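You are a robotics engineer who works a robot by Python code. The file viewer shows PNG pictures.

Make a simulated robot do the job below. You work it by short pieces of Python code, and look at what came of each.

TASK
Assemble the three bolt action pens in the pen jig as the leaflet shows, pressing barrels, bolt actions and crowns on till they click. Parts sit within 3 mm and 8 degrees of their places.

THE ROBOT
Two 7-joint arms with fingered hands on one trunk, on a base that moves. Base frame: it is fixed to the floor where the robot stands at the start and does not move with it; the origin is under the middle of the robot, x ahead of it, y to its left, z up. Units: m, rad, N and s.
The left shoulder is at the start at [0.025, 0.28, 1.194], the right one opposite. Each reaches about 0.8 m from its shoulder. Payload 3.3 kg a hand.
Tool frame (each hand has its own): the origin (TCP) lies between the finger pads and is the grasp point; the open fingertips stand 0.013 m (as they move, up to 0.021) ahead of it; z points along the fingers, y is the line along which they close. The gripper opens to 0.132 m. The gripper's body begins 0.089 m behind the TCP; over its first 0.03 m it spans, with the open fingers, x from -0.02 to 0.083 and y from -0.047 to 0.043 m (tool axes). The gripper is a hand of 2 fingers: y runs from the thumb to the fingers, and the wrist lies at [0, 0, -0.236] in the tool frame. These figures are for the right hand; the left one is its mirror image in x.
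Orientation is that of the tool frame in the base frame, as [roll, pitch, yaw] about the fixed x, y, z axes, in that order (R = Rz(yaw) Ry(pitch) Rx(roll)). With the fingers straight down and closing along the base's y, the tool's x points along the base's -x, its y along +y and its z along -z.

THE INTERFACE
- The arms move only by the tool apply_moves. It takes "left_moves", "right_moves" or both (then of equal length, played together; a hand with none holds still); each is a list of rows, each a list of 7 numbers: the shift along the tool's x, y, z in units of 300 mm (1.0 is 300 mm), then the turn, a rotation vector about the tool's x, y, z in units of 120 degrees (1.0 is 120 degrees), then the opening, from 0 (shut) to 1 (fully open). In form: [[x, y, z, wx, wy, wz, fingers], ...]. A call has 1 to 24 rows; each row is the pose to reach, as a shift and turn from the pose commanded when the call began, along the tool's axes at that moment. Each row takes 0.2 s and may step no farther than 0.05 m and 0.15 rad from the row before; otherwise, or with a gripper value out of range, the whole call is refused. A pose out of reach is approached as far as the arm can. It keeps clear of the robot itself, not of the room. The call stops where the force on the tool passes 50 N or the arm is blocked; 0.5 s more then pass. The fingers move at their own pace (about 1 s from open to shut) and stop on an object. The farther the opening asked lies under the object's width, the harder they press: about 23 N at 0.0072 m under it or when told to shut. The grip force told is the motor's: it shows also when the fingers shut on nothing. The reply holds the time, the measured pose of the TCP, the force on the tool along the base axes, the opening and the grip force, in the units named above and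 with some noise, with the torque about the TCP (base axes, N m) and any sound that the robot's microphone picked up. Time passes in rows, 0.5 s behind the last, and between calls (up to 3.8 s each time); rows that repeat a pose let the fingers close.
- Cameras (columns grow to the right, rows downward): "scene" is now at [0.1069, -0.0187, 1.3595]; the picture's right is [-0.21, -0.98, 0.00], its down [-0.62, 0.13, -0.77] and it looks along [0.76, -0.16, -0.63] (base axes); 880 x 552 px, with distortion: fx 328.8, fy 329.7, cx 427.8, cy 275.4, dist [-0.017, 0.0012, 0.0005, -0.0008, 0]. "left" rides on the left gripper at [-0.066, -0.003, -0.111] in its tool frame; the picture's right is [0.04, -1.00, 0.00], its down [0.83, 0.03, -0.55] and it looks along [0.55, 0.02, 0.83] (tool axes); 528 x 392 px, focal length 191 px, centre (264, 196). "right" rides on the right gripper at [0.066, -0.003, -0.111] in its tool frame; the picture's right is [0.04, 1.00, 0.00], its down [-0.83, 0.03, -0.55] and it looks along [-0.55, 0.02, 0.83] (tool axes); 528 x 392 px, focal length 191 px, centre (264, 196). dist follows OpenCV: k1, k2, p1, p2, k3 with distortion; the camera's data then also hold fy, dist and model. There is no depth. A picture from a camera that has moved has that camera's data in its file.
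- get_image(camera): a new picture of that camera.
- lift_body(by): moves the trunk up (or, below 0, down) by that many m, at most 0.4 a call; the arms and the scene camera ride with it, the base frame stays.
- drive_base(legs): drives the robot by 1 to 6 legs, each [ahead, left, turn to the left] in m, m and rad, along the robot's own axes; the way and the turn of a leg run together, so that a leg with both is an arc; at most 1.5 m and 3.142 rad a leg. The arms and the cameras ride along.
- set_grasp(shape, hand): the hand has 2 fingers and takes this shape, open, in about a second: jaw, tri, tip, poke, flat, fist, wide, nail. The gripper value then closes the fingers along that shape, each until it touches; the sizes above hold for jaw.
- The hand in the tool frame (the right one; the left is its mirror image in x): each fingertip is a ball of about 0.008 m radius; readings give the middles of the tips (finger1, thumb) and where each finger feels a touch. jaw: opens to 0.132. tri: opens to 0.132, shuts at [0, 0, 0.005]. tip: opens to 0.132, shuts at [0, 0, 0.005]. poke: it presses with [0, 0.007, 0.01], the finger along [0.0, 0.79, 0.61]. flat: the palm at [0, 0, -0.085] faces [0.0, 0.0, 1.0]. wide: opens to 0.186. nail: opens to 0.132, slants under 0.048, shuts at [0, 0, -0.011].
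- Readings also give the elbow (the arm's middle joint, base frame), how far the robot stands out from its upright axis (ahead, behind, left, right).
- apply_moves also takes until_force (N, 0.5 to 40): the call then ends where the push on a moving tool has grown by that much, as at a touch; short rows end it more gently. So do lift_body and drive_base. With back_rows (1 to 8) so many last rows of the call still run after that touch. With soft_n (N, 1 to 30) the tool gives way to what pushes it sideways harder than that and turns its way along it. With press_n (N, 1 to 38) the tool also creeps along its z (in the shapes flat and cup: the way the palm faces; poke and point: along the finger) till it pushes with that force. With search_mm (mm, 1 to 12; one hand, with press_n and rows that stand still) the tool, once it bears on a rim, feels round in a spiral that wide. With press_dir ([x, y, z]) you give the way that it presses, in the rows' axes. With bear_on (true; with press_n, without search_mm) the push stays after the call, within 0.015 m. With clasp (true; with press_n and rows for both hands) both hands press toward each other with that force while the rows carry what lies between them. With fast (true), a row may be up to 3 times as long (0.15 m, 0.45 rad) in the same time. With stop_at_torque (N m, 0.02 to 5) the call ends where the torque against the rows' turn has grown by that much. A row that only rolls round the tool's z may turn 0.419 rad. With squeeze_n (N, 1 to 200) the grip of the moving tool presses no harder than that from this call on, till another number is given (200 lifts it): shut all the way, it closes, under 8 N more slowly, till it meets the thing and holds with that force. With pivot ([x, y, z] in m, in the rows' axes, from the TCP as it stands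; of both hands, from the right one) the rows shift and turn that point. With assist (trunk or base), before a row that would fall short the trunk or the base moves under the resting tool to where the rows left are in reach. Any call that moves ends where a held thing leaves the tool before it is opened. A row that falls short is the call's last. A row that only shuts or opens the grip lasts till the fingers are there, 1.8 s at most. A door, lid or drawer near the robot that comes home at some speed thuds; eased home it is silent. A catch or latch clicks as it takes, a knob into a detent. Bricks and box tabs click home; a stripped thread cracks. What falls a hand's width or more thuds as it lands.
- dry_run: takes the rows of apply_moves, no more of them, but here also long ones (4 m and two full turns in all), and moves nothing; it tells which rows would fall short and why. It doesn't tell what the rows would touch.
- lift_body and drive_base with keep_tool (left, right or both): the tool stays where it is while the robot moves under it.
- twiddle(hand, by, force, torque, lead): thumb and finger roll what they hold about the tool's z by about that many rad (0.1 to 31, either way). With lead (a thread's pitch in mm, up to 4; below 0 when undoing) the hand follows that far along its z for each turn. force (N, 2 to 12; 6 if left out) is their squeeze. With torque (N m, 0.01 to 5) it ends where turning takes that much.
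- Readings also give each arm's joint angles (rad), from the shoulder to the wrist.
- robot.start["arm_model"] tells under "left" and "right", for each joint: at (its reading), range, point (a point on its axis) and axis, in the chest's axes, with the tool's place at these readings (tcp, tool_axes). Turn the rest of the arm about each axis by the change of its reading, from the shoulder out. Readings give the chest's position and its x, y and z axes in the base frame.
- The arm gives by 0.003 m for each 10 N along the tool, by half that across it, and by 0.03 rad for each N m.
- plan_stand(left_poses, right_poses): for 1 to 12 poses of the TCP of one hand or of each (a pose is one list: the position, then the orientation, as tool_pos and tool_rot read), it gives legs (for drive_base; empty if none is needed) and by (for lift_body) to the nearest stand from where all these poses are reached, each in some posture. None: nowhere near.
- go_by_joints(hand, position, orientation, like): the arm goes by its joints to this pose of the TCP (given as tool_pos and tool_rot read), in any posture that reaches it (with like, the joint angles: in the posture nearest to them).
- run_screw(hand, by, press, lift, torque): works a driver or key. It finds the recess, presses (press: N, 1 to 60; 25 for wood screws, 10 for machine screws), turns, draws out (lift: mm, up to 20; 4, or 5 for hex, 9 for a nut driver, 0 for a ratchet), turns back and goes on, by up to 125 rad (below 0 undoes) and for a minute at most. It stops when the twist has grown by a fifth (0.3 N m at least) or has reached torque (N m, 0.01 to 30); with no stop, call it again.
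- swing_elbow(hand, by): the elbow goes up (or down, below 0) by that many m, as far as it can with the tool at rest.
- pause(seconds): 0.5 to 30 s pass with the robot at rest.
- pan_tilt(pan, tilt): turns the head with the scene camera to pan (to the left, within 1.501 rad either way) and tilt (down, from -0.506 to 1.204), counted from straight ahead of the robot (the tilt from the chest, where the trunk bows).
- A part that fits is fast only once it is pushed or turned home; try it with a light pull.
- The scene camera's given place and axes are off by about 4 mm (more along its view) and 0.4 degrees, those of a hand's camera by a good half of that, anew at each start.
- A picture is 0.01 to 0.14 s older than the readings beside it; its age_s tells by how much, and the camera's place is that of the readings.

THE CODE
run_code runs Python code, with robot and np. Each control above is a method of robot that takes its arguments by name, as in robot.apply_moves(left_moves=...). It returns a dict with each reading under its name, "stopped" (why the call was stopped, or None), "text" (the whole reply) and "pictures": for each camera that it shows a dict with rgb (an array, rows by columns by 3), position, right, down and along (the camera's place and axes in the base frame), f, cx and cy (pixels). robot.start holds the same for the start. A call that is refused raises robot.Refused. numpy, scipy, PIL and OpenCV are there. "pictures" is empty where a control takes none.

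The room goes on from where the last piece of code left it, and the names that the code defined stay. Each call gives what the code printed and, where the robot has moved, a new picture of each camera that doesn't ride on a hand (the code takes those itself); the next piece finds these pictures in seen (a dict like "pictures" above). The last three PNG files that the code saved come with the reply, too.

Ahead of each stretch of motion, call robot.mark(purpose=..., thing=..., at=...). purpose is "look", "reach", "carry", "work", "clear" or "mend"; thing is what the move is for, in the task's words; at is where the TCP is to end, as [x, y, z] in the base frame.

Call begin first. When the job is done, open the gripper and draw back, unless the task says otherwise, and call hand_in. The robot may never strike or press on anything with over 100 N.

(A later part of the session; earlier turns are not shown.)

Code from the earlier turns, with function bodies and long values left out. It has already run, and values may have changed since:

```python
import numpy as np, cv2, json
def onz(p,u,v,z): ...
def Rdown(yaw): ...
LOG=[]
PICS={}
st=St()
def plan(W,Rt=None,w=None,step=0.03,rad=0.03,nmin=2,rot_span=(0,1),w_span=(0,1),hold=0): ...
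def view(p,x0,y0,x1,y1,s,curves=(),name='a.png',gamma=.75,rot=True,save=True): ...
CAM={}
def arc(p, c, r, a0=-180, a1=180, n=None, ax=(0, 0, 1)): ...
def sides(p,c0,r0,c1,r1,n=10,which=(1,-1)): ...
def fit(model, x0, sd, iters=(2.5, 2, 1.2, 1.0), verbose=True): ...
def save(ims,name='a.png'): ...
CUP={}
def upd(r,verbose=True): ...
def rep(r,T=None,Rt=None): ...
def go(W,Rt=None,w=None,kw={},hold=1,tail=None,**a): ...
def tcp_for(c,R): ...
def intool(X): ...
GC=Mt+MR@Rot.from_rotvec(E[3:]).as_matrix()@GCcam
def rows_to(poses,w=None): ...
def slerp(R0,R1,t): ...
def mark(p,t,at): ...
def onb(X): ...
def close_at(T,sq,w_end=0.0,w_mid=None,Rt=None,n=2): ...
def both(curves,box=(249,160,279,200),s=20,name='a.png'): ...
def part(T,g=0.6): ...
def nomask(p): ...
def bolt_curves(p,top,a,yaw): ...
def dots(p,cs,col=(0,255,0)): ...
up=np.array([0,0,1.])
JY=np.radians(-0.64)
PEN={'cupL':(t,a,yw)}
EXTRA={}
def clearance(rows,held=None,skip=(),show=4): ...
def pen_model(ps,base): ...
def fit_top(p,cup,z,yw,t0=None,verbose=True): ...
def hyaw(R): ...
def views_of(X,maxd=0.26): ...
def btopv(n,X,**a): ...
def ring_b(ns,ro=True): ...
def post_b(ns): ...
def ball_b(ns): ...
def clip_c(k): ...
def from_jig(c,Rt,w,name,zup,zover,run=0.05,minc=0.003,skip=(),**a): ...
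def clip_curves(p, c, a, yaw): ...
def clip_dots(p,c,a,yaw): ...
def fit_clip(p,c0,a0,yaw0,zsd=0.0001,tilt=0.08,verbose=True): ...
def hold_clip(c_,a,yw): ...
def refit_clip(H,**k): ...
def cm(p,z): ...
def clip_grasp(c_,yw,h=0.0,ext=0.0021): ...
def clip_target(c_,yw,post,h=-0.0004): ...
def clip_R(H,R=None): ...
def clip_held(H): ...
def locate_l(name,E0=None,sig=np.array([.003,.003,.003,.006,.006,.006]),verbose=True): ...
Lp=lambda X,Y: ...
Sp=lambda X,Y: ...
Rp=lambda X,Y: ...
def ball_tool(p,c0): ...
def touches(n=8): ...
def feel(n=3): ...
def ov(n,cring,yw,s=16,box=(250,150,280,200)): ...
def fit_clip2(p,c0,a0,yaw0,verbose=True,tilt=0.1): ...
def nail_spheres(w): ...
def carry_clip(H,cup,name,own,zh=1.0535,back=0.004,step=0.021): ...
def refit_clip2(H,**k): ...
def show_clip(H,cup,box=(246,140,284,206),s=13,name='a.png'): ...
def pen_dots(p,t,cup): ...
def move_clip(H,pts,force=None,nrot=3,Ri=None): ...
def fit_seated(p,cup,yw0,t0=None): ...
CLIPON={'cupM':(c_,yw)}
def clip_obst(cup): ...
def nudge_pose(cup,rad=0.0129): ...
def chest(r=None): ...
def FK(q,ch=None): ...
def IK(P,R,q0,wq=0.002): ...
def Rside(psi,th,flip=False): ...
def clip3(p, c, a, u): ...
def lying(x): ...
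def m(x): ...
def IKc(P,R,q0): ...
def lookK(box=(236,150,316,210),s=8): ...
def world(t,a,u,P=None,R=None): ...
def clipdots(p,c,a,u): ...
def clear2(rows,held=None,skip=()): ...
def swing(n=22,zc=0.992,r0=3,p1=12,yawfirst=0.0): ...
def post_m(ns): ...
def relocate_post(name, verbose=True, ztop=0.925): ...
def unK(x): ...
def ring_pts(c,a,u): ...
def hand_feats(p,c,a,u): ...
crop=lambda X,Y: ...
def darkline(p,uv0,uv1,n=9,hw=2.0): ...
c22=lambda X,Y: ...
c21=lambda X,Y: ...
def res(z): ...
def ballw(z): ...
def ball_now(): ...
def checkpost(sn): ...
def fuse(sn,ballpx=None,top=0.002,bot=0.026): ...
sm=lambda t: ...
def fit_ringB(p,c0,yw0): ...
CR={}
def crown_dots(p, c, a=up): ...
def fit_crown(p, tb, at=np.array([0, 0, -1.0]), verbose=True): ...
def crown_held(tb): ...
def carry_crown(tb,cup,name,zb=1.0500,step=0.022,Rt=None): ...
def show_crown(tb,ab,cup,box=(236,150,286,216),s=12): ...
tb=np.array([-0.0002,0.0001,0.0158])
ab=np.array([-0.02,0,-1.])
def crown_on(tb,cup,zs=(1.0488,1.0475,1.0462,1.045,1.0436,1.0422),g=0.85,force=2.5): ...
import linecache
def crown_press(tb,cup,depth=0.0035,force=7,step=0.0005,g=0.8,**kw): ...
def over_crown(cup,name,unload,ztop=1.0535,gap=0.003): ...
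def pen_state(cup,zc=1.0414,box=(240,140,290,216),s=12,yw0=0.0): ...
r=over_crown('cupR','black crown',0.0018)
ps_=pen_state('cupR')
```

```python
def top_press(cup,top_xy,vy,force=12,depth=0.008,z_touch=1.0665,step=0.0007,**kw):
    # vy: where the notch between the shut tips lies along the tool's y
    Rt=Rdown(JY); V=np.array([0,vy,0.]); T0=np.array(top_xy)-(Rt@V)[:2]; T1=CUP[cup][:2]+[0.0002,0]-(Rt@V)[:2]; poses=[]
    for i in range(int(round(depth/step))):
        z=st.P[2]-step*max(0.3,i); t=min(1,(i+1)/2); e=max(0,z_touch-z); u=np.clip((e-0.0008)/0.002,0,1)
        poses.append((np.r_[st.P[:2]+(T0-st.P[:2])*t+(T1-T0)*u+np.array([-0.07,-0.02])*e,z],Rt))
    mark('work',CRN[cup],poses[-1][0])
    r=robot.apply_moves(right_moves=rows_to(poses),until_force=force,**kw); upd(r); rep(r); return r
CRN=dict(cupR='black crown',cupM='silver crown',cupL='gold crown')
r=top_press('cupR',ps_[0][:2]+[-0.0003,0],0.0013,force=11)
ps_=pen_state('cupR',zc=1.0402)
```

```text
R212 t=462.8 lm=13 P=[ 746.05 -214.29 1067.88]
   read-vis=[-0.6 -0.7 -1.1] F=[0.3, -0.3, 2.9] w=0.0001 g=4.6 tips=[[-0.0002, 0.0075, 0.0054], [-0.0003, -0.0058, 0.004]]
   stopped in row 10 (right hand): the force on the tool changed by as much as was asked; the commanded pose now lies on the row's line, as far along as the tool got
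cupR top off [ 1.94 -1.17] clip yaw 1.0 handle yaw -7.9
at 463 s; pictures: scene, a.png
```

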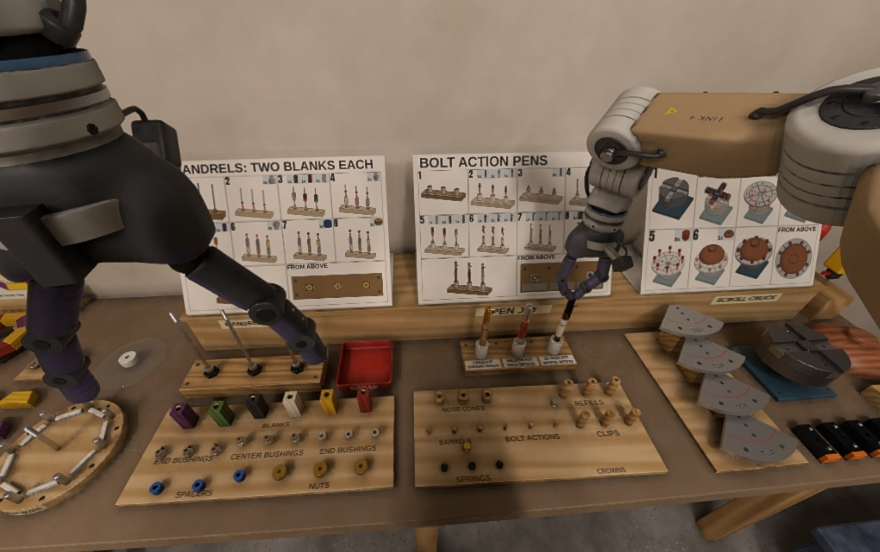

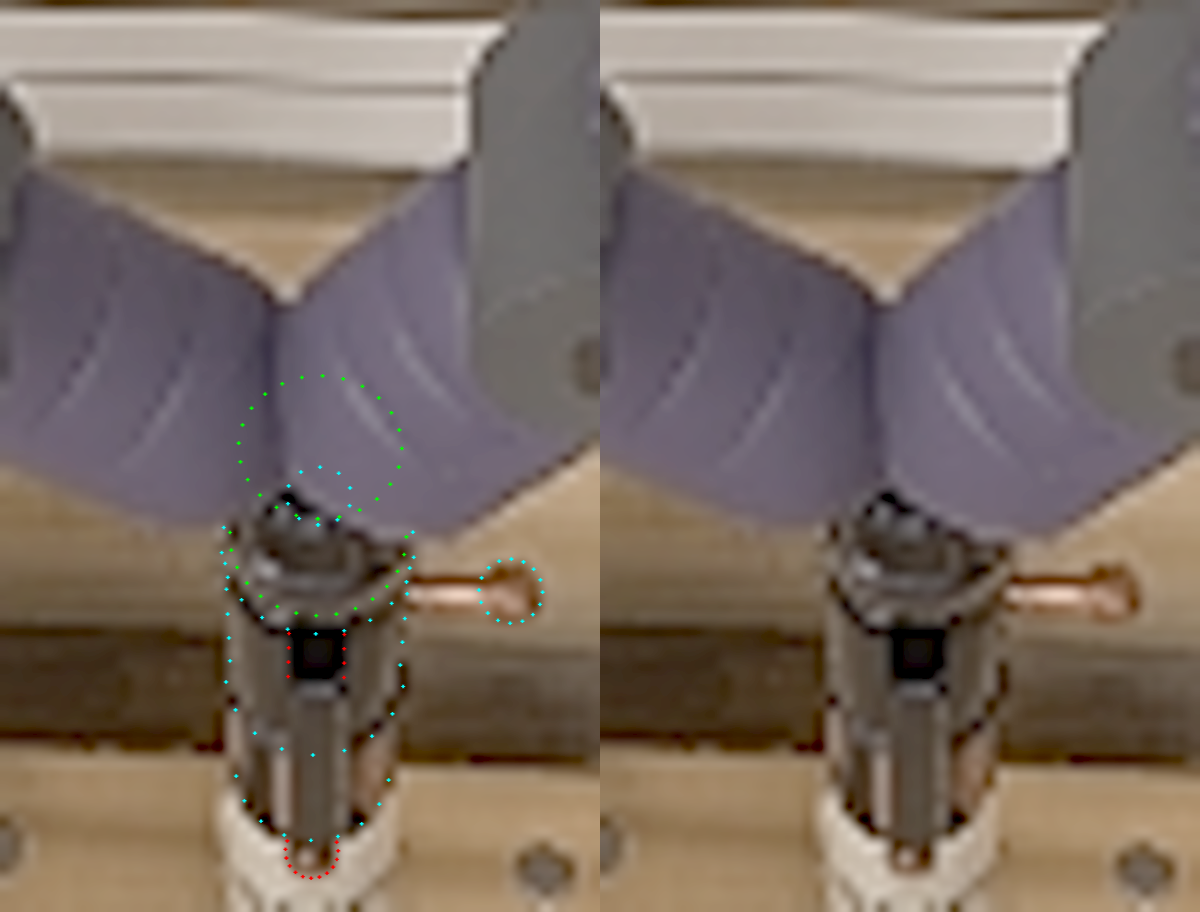

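```python
def regrip_crown(cup,xy,unload=0.003,zg=1.0555):
    Rt=Rdown(JY); T=np.r_[(np.r_[xy,0]-Rt@GC)[:2],zg]; P1=st.P+[0,0,unload]; R0_=st.R.copy(); mark('work',CRN[cup],T)
    rows=rows_to([(P1,R0_)],0.0)+rows_to([(np.r_[T[:2],P1[2]],Rt)],0.022)
    rows+=rows_to([(np.r_[T[:2],P1[2]+(zg-P1[2])*t],Rt) for t in (0.15,0.5,0.85,1)],0.022)
    r=robot.apply_moves(right_moves=rows); st.w=0.022; upd(r); rep(r,T,Rt); return r
r=regrip_crown('cupR',ps_[0][:2]-[0.0005,0])
def fit_pen(cup,p=None,t0=None,zc=1.0402,verbose=True):
    p=st.p if p is None else p; q=nomask(p); t0=PEN[cup][0] if t0 is None else t0
    def un(x):
        t=np.r_[x[:2],1.0387+x[4]]; a=t-np.r_[CUP[cup][:2],0.925]; return t,a/np.linalg.norm(a)
    def m(x):
        t,a=un(x); d=clip_curves(q,t+a*0.0015,a,x[2]); cs=bolt_curves(q,t,a,x[3])
        return [(q,arc(q,t+a*(zc-1.0387+0.0121),0.0053,110,250,12,ax=a)),(q,d['ball']),(q,d['tab'][0]),(q,d['tab'][1]),(q,cs[3])]+[(q,s_) for s_ in sides(q,t-a*0.018,0.0063,t-a*0.002,0.0063,6)]
    x=fit(m,[t0[0],t0[1],0,JY,0],[.0015,.0015,.08,.08,.00005],iters=(2,1.5,1,1),verbose=False); t,a=un(x)
    if verbose: print(cup,'top off',((t[:2]-CUP[cup][:2])*1000).round(2),'clip yaw',np.degrees(x[2]).round(1),'handle yaw',np.degrees(x[3]).round(1))
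    return t,a,x[2],x[3]
def show_pen(cup,ps,box=(238,130,290,210),s=12,zc=1.0402,name='a.png'):
    t,a,yc,yh=ps; d=clip_curves(st.p,t+a*0.0015,a,yc)
    both(crown_dots(st.p,t+a*(zc-1.0387),a)+pen_dots(st.p,t,cup)+dots(st.p,[d['ball']]+d['tab'],(255,0,0)),box=box,s=s,name=name)
ps_=fit_pen('cupR',t0=ps_[0]); show_pen('cupR',ps_); print(intool(ps_[0]+ps_[1]*0.009)*1000)
```

```text
R213 t=464.8 lm=12 P=[ 747.39 -215.21 1054.23] err=[-0.05 -0.92 -1.27] rerr=[-6.6  2.9 -7.3]
   read-vis=[-1.7 -1.6 -1.6] F=[-0.1, -0.3, -0.2] w=0.0209 g=0.1 tips=[[-0.0005, 0.0181, 0.0051], [-0.0003, -0.0191, 0.0045]]
cupR top off [ 2.48 -2.71] clip yaw -14.1 handle yaw -3.4
[-1.2452 -1.1313  6.5432]
at 465 s; pictures: scene, a.png
```

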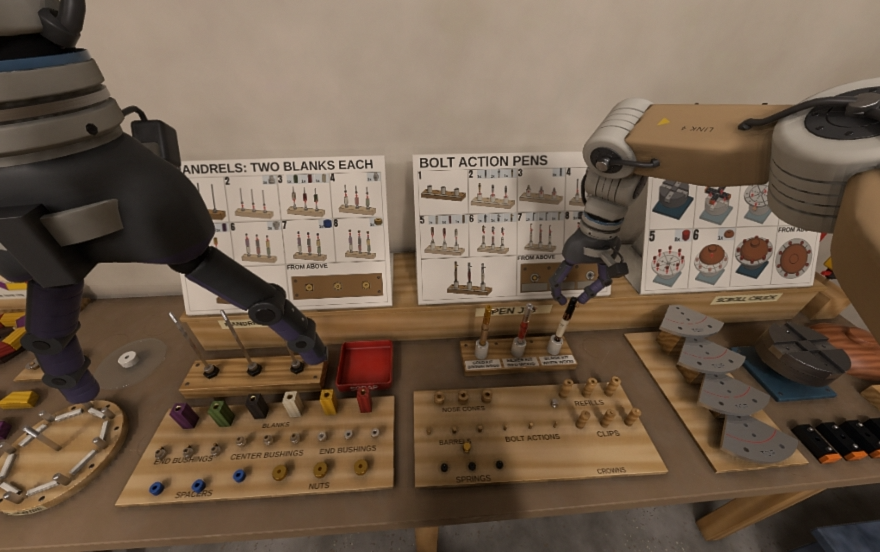

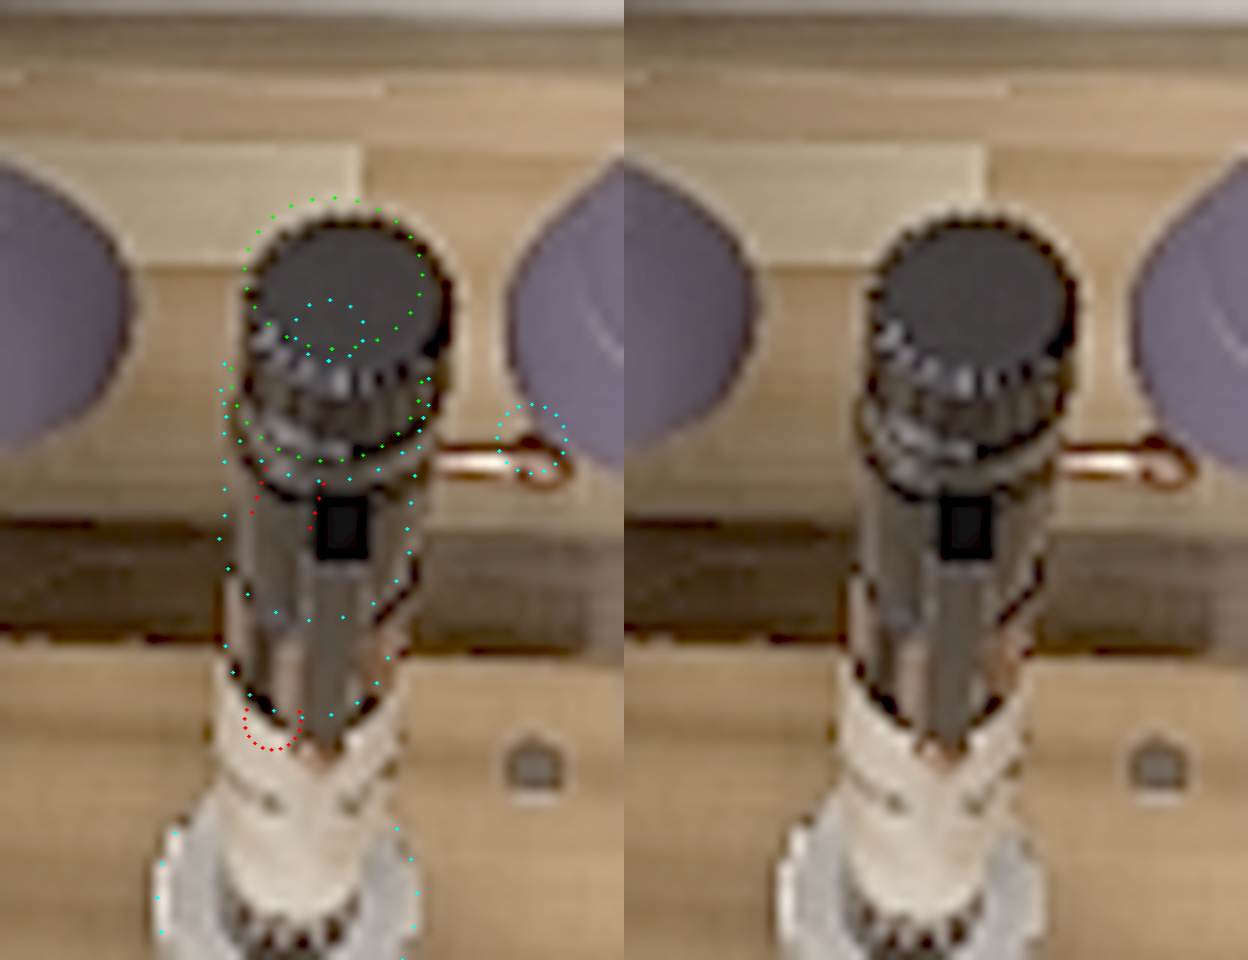

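```python
def crown_px(X,Y,box=(238,130,290,210),s=12): return box[2]-X/s-.5,box[3]-Y/s-.5
def t_from_crown(cup,uv,zc=1.0402):
    X=onz(st.p,*uv,zc+0.0121); b=np.r_[CUP[cup][:2],0.925]; return b+(X-b)*(1.0387-0.925)/(X[2]-0.925)
t0=t_from_crown('cupR',crown_px(350,292)); print((t0[:2]-CUP['cupR'][:2])*1000)
ps_=fit_pen('cupR',t0=t0); show_pen('cupR',ps_); print(intool(ps_[0]+ps_[1]*0.009)*1000)
```

```text
[ 1.3106 -3.5694]
cupR top off [ 1.34 -3.74] clip yaw 0.6 handle yaw -1.1
[-0.0344 -2.2625  6.5438]
at 465 s; pictures: a.png
```

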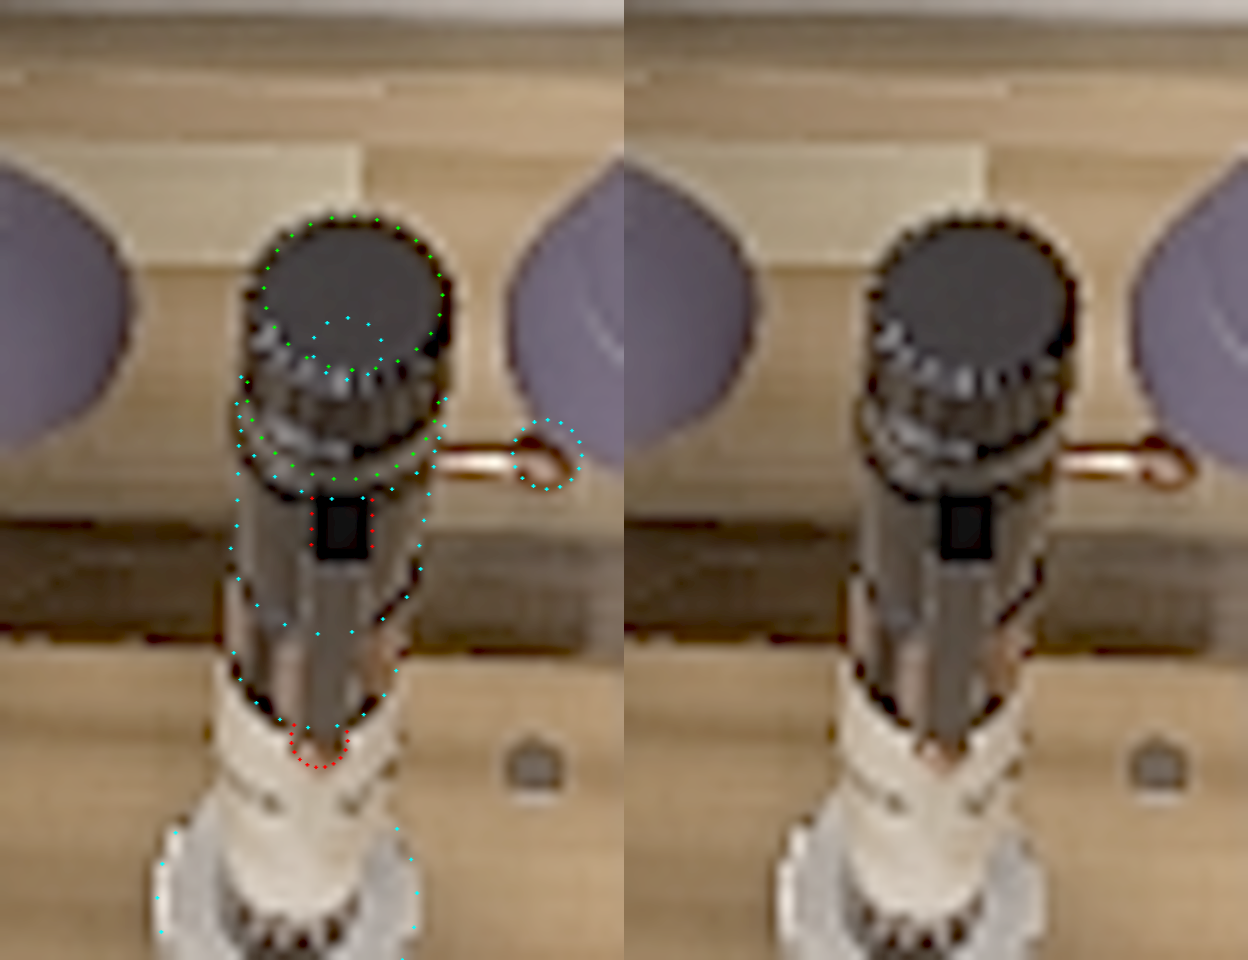

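```python
Rt=Rdown(JY); T=st.P+st.R@np.array([0,-0.001,0]); Tc=np.r_[(np.r_[CUP['cupR'][:2],0]-Rt@GC)[:2],T[2]]
mark('work','black crown',Tc+[0,0,0.0025])
rows=rows_to([(T,Rt)],0.022)+rows_to([(T,Rt)],0.0)+rows_to([(T+(Tc-T)*s,Rt) for s in (0.3,0.7,1)]+[(Tc+[0,0,z],Rt) for z in (0.0008,0.0018,0.003,0.003,0.003)],0.0)
pre=st.name
r=robot.apply_moves(right_moves=rows,squeeze_n=4); st.w=0; upd(r); rep(r,Tc+[0,0,0.003],Rt); print(r['stopped'])
def pull_view(cup,dz,pre):
    c=st.P+st.R@GC; t=np.r_[c[:2],1.0387+dz]; a=t-np.r_[CUP[cup][:2],0.925]; a/=np.linalg.norm(a); box=(244,110,286,200)
    save(np.hstack([view(CAM[pre],*box,11,save=False,gamma=.55),view(st.p,*box,11,pen_dots(st.p,t,cup)+crown_dots(st.p,t+a*0.0015,a),save=False,gamma=.55),view(st.p,*box,11,save=False,gamma=.55)]))
    print('grip off axis',(c[:2]-CUP[cup][:2])*1000)
pull_view('cupR',st.P[2]-T[2],pre)
```

```text
R214 t=467.6 lm=12 P=[ 745.9  -212.48 1057.87] err=[-0.1   0.64  0.64] rerr=[ 1.6 -4.6  1.2]
   read-vis=[-1.1 -1.2 -0.1] F=[0.1, -0.4, -0.8] w=0.0086 g=4.5 tips=[[0.0, 0.0114, 0.0046], [-0.0001, -0.0134, 0.0043]]
   right_mean force [-0.1, -0.09, -0.82]
   right_touch [[0.0003, 0.0064, 0.0055], [0.0015, -0.0062, 0.0057]]
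None
grip off axis [-0.0753  0.6429]
at 468 s; pictures: scene, a.png
```

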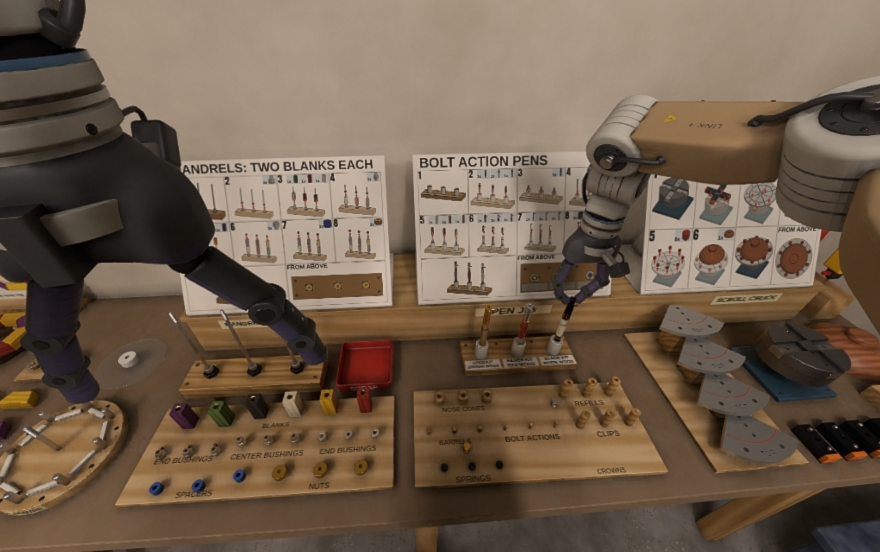

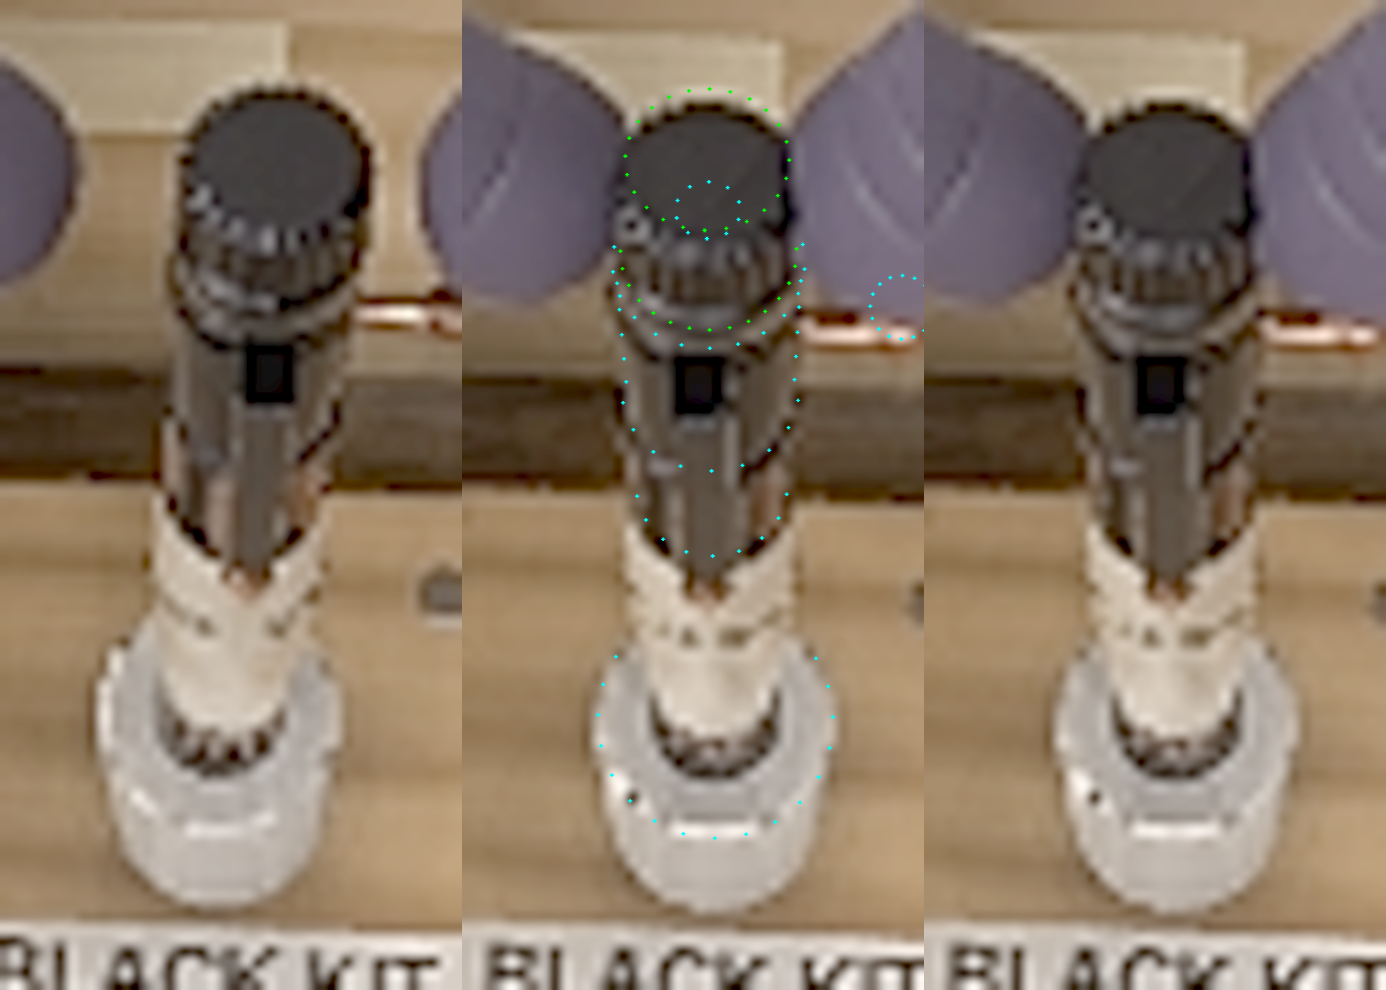

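```python
def set_down(cup,dxy,depth=0.0045,force=2.0):
    Rt=Rdown(JY); n=int(round(depth/0.00075)); P0_=st.P.copy()
    poses=[(P0_+np.r_[np.array(dxy)*min(1,i/2),-0.00075*i],slerp(st.R,Rt,min(1,i/2))) for i in range(1,n+1)]
    mark('work',CRN[cup],poses[-1][0])
    r=robot.apply_moves(right_moves=rows_to(poses),until_force=force); upd(r); rep(r); return r
r=set_down('cupR',[0.0005,-0.0004],force=2.5)
c=st.P+st.R@GC; ps_=fit_pen('cupR',t0=c+[-0.0007,0,0]); show_pen('cupR',ps_,box=(238,110,290,200),s=11); print(intool(ps_[0]+ps_[1]*0.009)*1000)
```

```text
R215 t=469.6 lm=11 P=[ 747.26 -212.55 1054.31]
   read-vis=[-1.6 -0.  -0.3] F=[0.6, 0.6, 1.3] w=0.0087 g=4.3 tips=[[0.0, 0.0114, 0.0046], [0.0, -0.012, 0.0045]]
   right_touch [[0.0007, 0.0061, 0.0047], [0.0011, -0.0057, 0.005]]
   stopped in row 6 (right hand): the force on the tool changed by as much as was asked; the commanded pose now lies on the row's line, as far along as the tool got
cupR top off [0.59 0.65] clip yaw -1.7 handle yaw 1.7
[ 0.7412 -0.2447  6.6032]
at 470 s; pictures: scene, a.png
```

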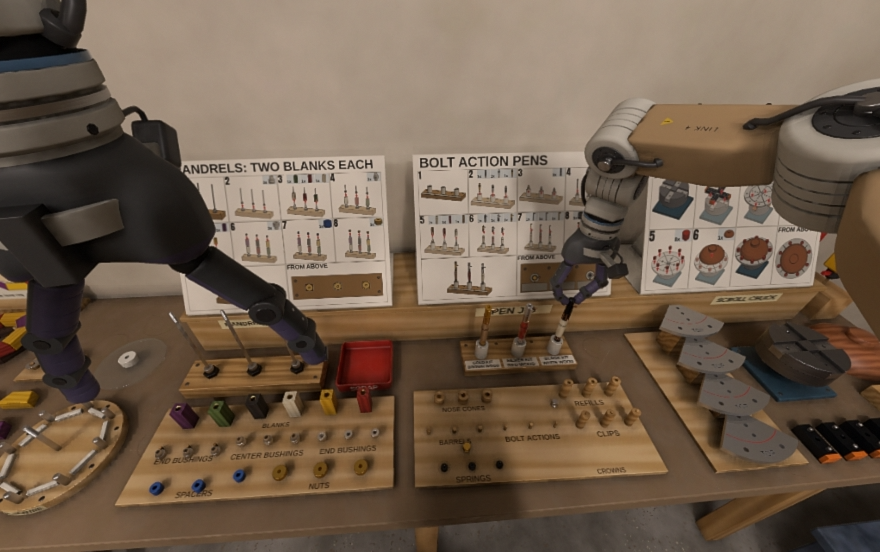

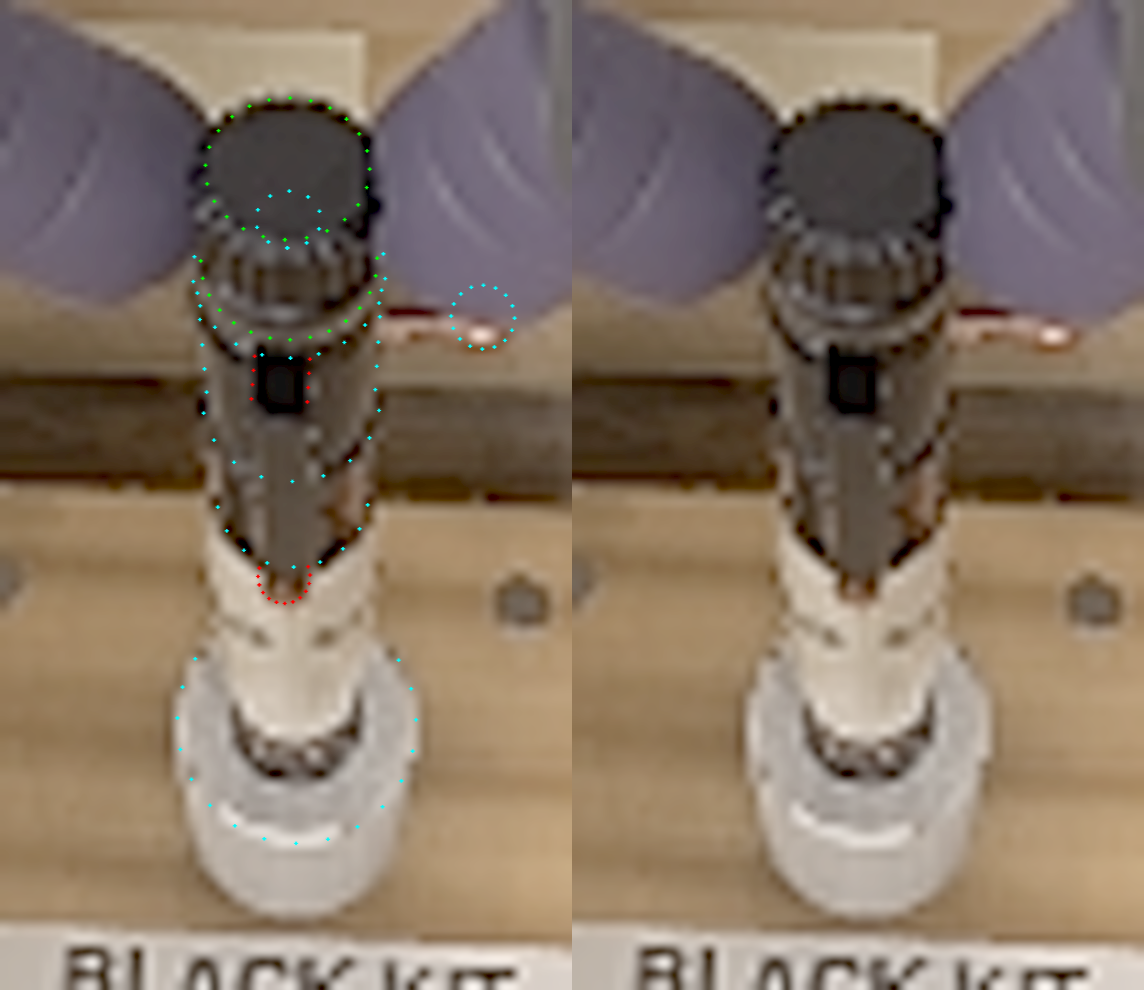

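```python
def let_go(cup,dz=0.022,w=0.022):
    P0_=st.P.copy(); Rc=st.R.copy(); mark('clear',CRN[cup],P0_+[0,0,dz])
    rows=rows_to([(P0_,Rc)],w)+rows_to([(P0_+[0,0,dz*t],Rc) for t in (0.2,0.6,1)],w)
    r=robot.apply_moves(right_moves=rows); st.w=w; upd(r); rep(r,P0_+[0,0,dz],Rc); return r
r=let_go('cupR')
ps_=fit_pen('cupR',t0=ps_[0]); show_pen('cupR',ps_,box=(238,110,290,190),s=12)
```

```text
R216 landmarks 12 rms px 0.132 d [-0.34  0.59 -0.25  1.32 -0.57  2.4 ]
R216 t=471.5 lm=12 P=[ 747.24 -211.98 1075.32] err=[-0.03  0.57 -0.99] rerr=[4.1 5.8 0. ]
   read-vis=[-0.8 -1.6 -0. ] F=[0.1, 0.8, -0.2] w=0.0212 g=0.0 tips=[[0.0006, 0.0187, 0.0063], [0.0001, -0.0195, 0.0043]]
cupR top off [-0.1  -0.13] clip yaw 0.1 handle yaw -3.2
at 471 s; pictures: scene, a.png
```

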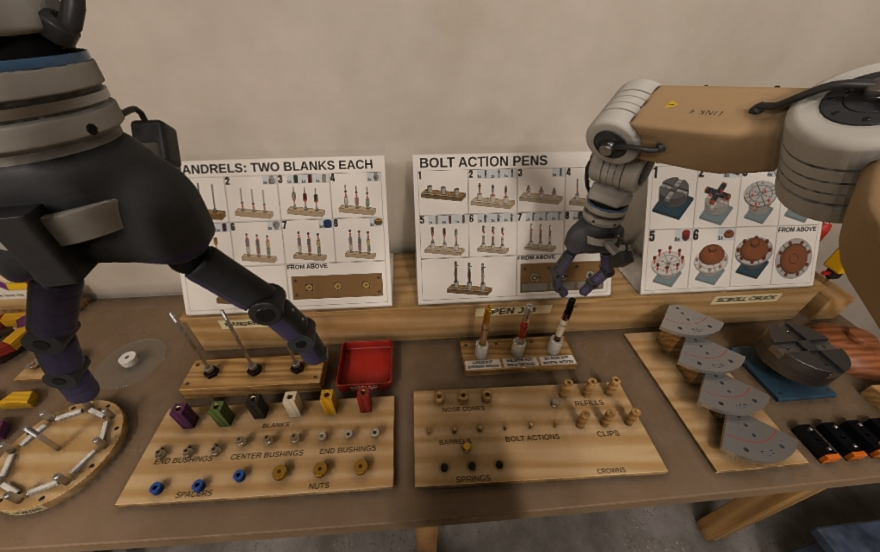

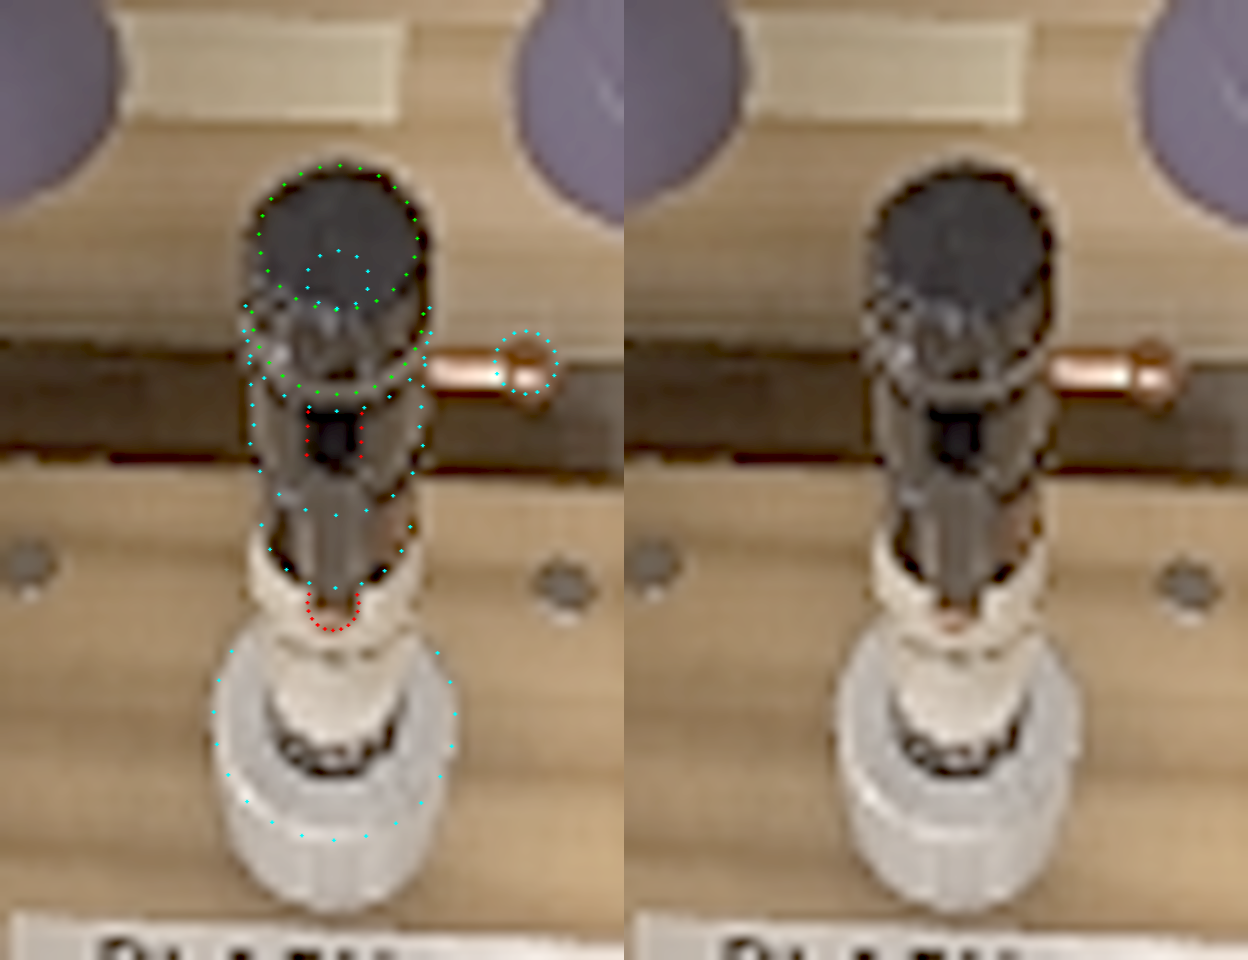

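```python
PEN['cupR']=(ps_[0],ps_[1],ps_[3]); EXTRA.pop('cupRlean'); EXTRA.pop('cupRleantop'); CLIPON['cupR']=(ps_[0]+[0,0,0.0015],0.0); clip_obst('cupR')
def crown_obst(cup): c=CUP[cup][:2]; EXTRA[cup+'crown']=(np.r_[c,1.04],np.r_[c,1.0475],0.0075)
crown_obst('cupR')
cS=np.r_[onb(CR['crS'][:3])[:2],0.901]; RC=Rdown(np.radians(-22)); TC=tcp_for(cS,RC)
T=TC+[0,0,0.0012]; d=T[:2]-st.P[:2]; d/=np.linalg.norm(d)
W=[np.r_[st.P[:2]+d*0.04,1.078],np.r_[T[:2],0.985],T]
a=dict(hold=2,rad=0.03,step=0.022,rot_span=(0.1,0.7))
rows,_=plan(W,RC,0.024,**a); print(len(rows)); assert clearance(rows)>0.004
tx=robot.dry_run(right_moves=rows)['text']; assert tx.startswith('every'),tx
mark('reach','silver crown',TC); r=go(W,RC,0.024,**a)
print(intool(cS)*1000)
both(crown_dots(st.p,np.r_[cS[:2],0.8907]),box=(236,160,292,204),s=12)
```

```text
17
clearance mm [('ref1', np.float64(8.1), 12), ('clipK', np.float64(10.1), 14), ('cupRcrown', np.float64(12.7), 0), ('cupR', np.float64(20.4), 0)]
R217 landmarks 9 rms px 0.243 d [ 0.94 -1.45 -0.49 -1.91 -3.87  0.3 ]
R217 t=475.7 lm=9 P=[ 625.75 -172.59  906.83] err=[-0.75 -1.5  -0.37] rerr=[-12.   -3.4   3.2]
   read-vis=[ 0.5 -0.7 -1. ] F=[-0.2, 0.5, 0.4] w=0.0231 g=0.0 tips=[[0.0001, 0.0195, 0.0063], [-0.0001, -0.0206, 0.0051]]
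   right_mean force [-0.1, 0.01, -0.11]
[-0.0091  1.361   5.8193]
at 476 s; pictures: scene, a.png
```

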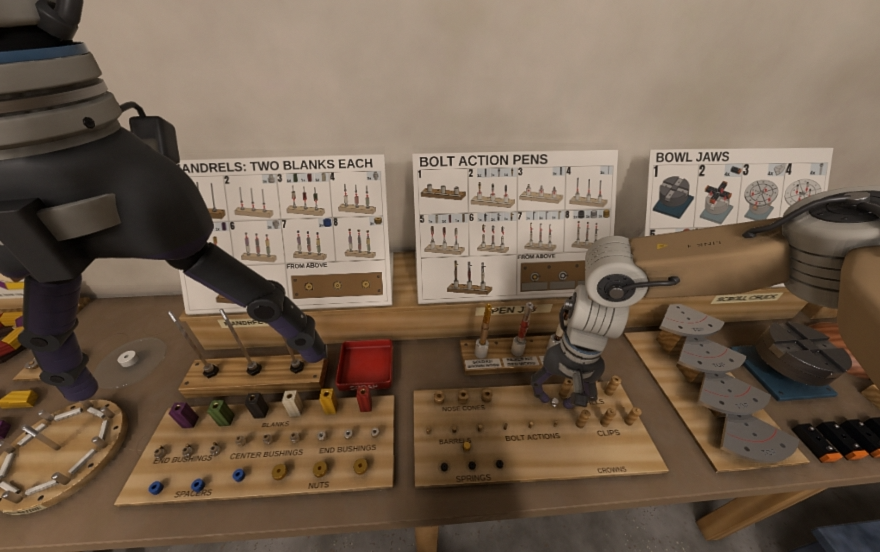

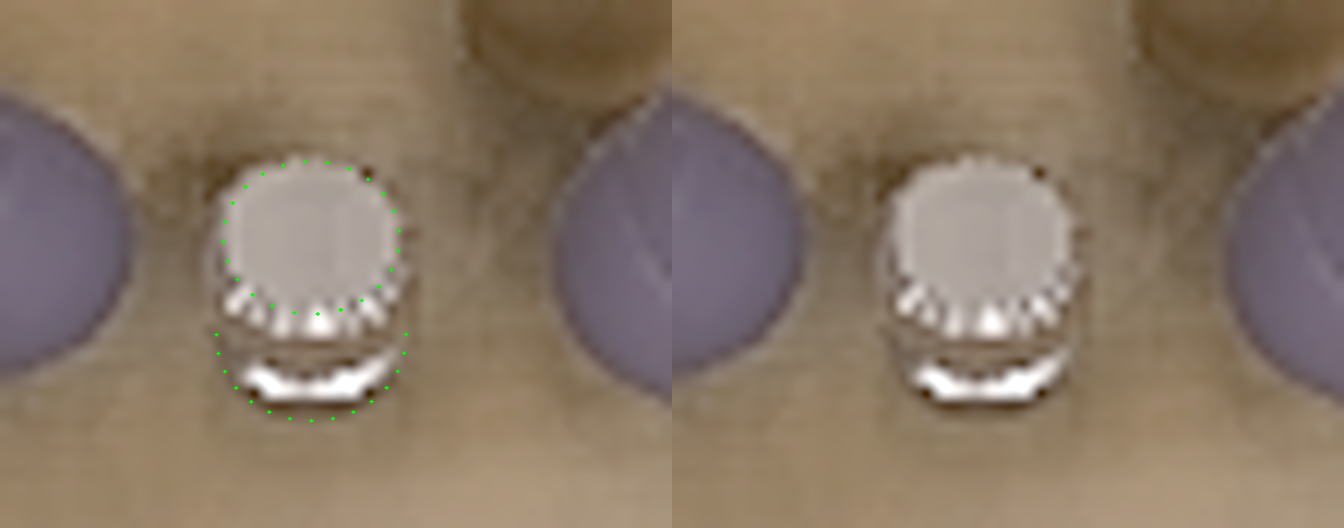

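```python
T=part(TC+[0,0,0.0002],0.85)
r=close_at(T,4,0.0,Rt=RC,n=2); print(r['stopped'])
tb0=intool(np.r_[cS[:2],0.8907]); print(tb0*1000)
assert r['right_touch'][0] is not None and r['right_touch'][1] is not None and 0.007<r['right_width']<0.011
P0_=st.P.copy(); Rc=st.R.copy(); poses=[(P0_+[0,0,z],Rc) for z in (0.002,0.007,0.015,0.025)]
mark('carry','silver crown',tcp_for(np.r_[CUP['cupM'][:2],1.0505],Rc))
r=robot.apply_moves(right_moves=rows_to(poses,0.0)); upd(r); rep(r,poses[-1][0],Rc); print(r['stopped'])
tb,ab=fit_crown(st.p,tb0)
both(crown_dots(st.p,st.P+st.R@tb,st.R@ab),box=(246,160,282,204),s=16)
```

```text
R218 landmarks 9 rms px 0.238 d [ 1.75 -0.52 -0.38 -1.28 -3.92  1.45]
R218 t=477.2 lm=9 P=[ 626.87 -171.75  906.76] err=[ 0.48 -0.44  0.56] rerr=[ 6.1 -2.8 -5.7]
   read-vis=[-0.5 -2.5 -1.8] F=[1.2, -0.1, -0.3] w=0.0079 g=4.6 tips=[[0.0005, 0.0113, 0.0046], [0.0, -0.0142, 0.0052]]
   right_mean force [0.01, -0.16, 0.24]
   right_touch [[0.0009, 0.0065, 0.0055], [0.0009, -0.0069, 0.0052]]
None
[ 0.6819  0.0006 16.0623]
R219 landmarks 12 rms px 0.245 d [ 0.85 -1.89 -0.77 -2.35 -1.79  0.07]
R219 t=478.5 lm=12 P=[ 625.71 -172.01  931.83] err=[-1.16 -0.25  0.07] rerr=[ 2.4 -0.8  1. ]
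   read-vis=[ 0.3 -2.3 -2.9] F=[-0.1, -0.4, -0.3] w=0.0057 g=4.2 tips=[[-0.0001, 0.0125, 0.0065], [0.0004, -0.012, 0.0052]]
   right_touch [[0.0006, 0.0062, 0.0059], [0.0008, -0.0056, 0.0053]]
None
crown bottom in tool [-0.56 -0.21 16.06] axis [ 0.159  0.009 -0.987]
at 479 s; pictures: scene, a.png
```

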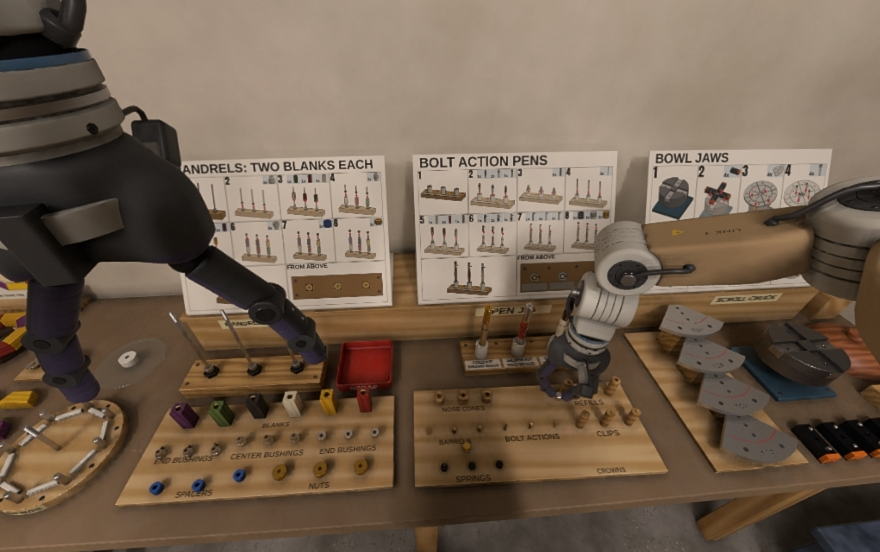

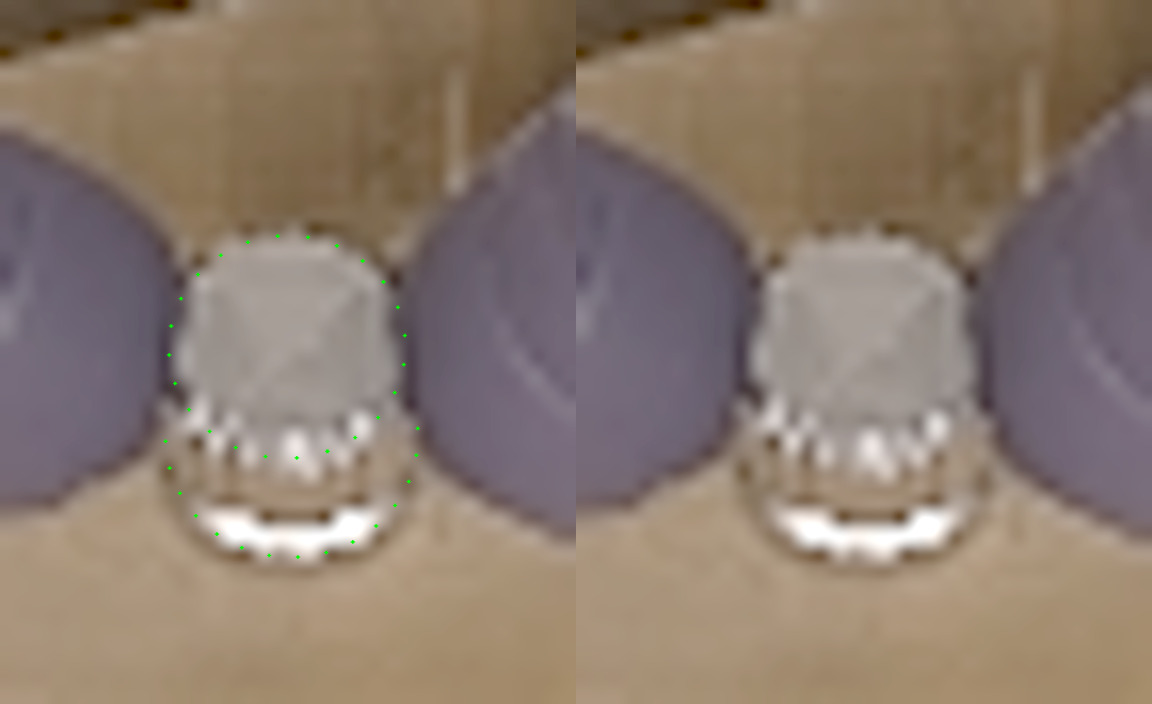

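```python
def shift_between(n0,n1,box=(258,168,271,189),m=3):
    g=lambda n:cv2.resize(PICS[n]['rgb'].astype(np.float32).mean(2),None,fx=4,fy=4,interpolation=cv2.INTER_CUBIC)
    A,B=g(n0),g(n1); x0,y0,x1,y1=[4*v for v in box]
    R_=cv2.matchTemplate(B[y0-4*m:y1+4*m,x0-4*m:x1+4*m],A[y0:y1,x0:x1],cv2.TM_CCOEFF_NORMED); _,mx,_,loc=cv2.minMaxLoc(R_)
    return (np.array(loc)-4*m)/4,mx
sh,mx=shift_between('R218','R219'); print(sh,mx)
assert np.abs(sh).max()<=1.0
tb=tb0+np.array([-sh[1]*0.0007*0.6,sh[0]*0.0007,-sh[1]*0.0007*0.9]); ab=np.array([0,0,-1.]); print(tb*1000)
r=carry_crown(tb,'cupM','silver crown',step=0.018)
print(shift_between('R219',st.name)); show_crown(tb,ab,'cupM')
```

```text
[ 1.   -0.25] 0.8131710886955261
[ 0.7869  0.7006 16.2198]
18 rows
clearance mm [('cupM', np.float64(2.3), 15), ('cupMtop', np.float64(2.3), 15), ('ref1', np.float64(7.9), 0), ('cupMclip', np.float64(10.0), 15)]
R220 t=483.0 lm=10 P=[ 748.46 -132.72 1064.78] err=[ 1.08  1.32 -1.44] rerr=[-4.8 -0.1  6.2]
   read-vis=[-0.8 -2.2 -1.6] F=[-0.2, -1.0, -0.3] w=0.0057 g=4.1 tips=[[-0.0001, 0.0125, 0.0065], [0.0004, -0.012, 0.0052]]
   right_mean force [-0.13, 0.13, -0.32]
   right_touch [[0.0005, 0.0065, 0.0054], [0.0007, -0.0065, 0.0054]]
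(array([0.25, 0.  ]), 0.5458061695098877)
crown bottom - pin top [1.0777 1.2331 2.861 ]
at 483 s; pictures: scene, a.png
```

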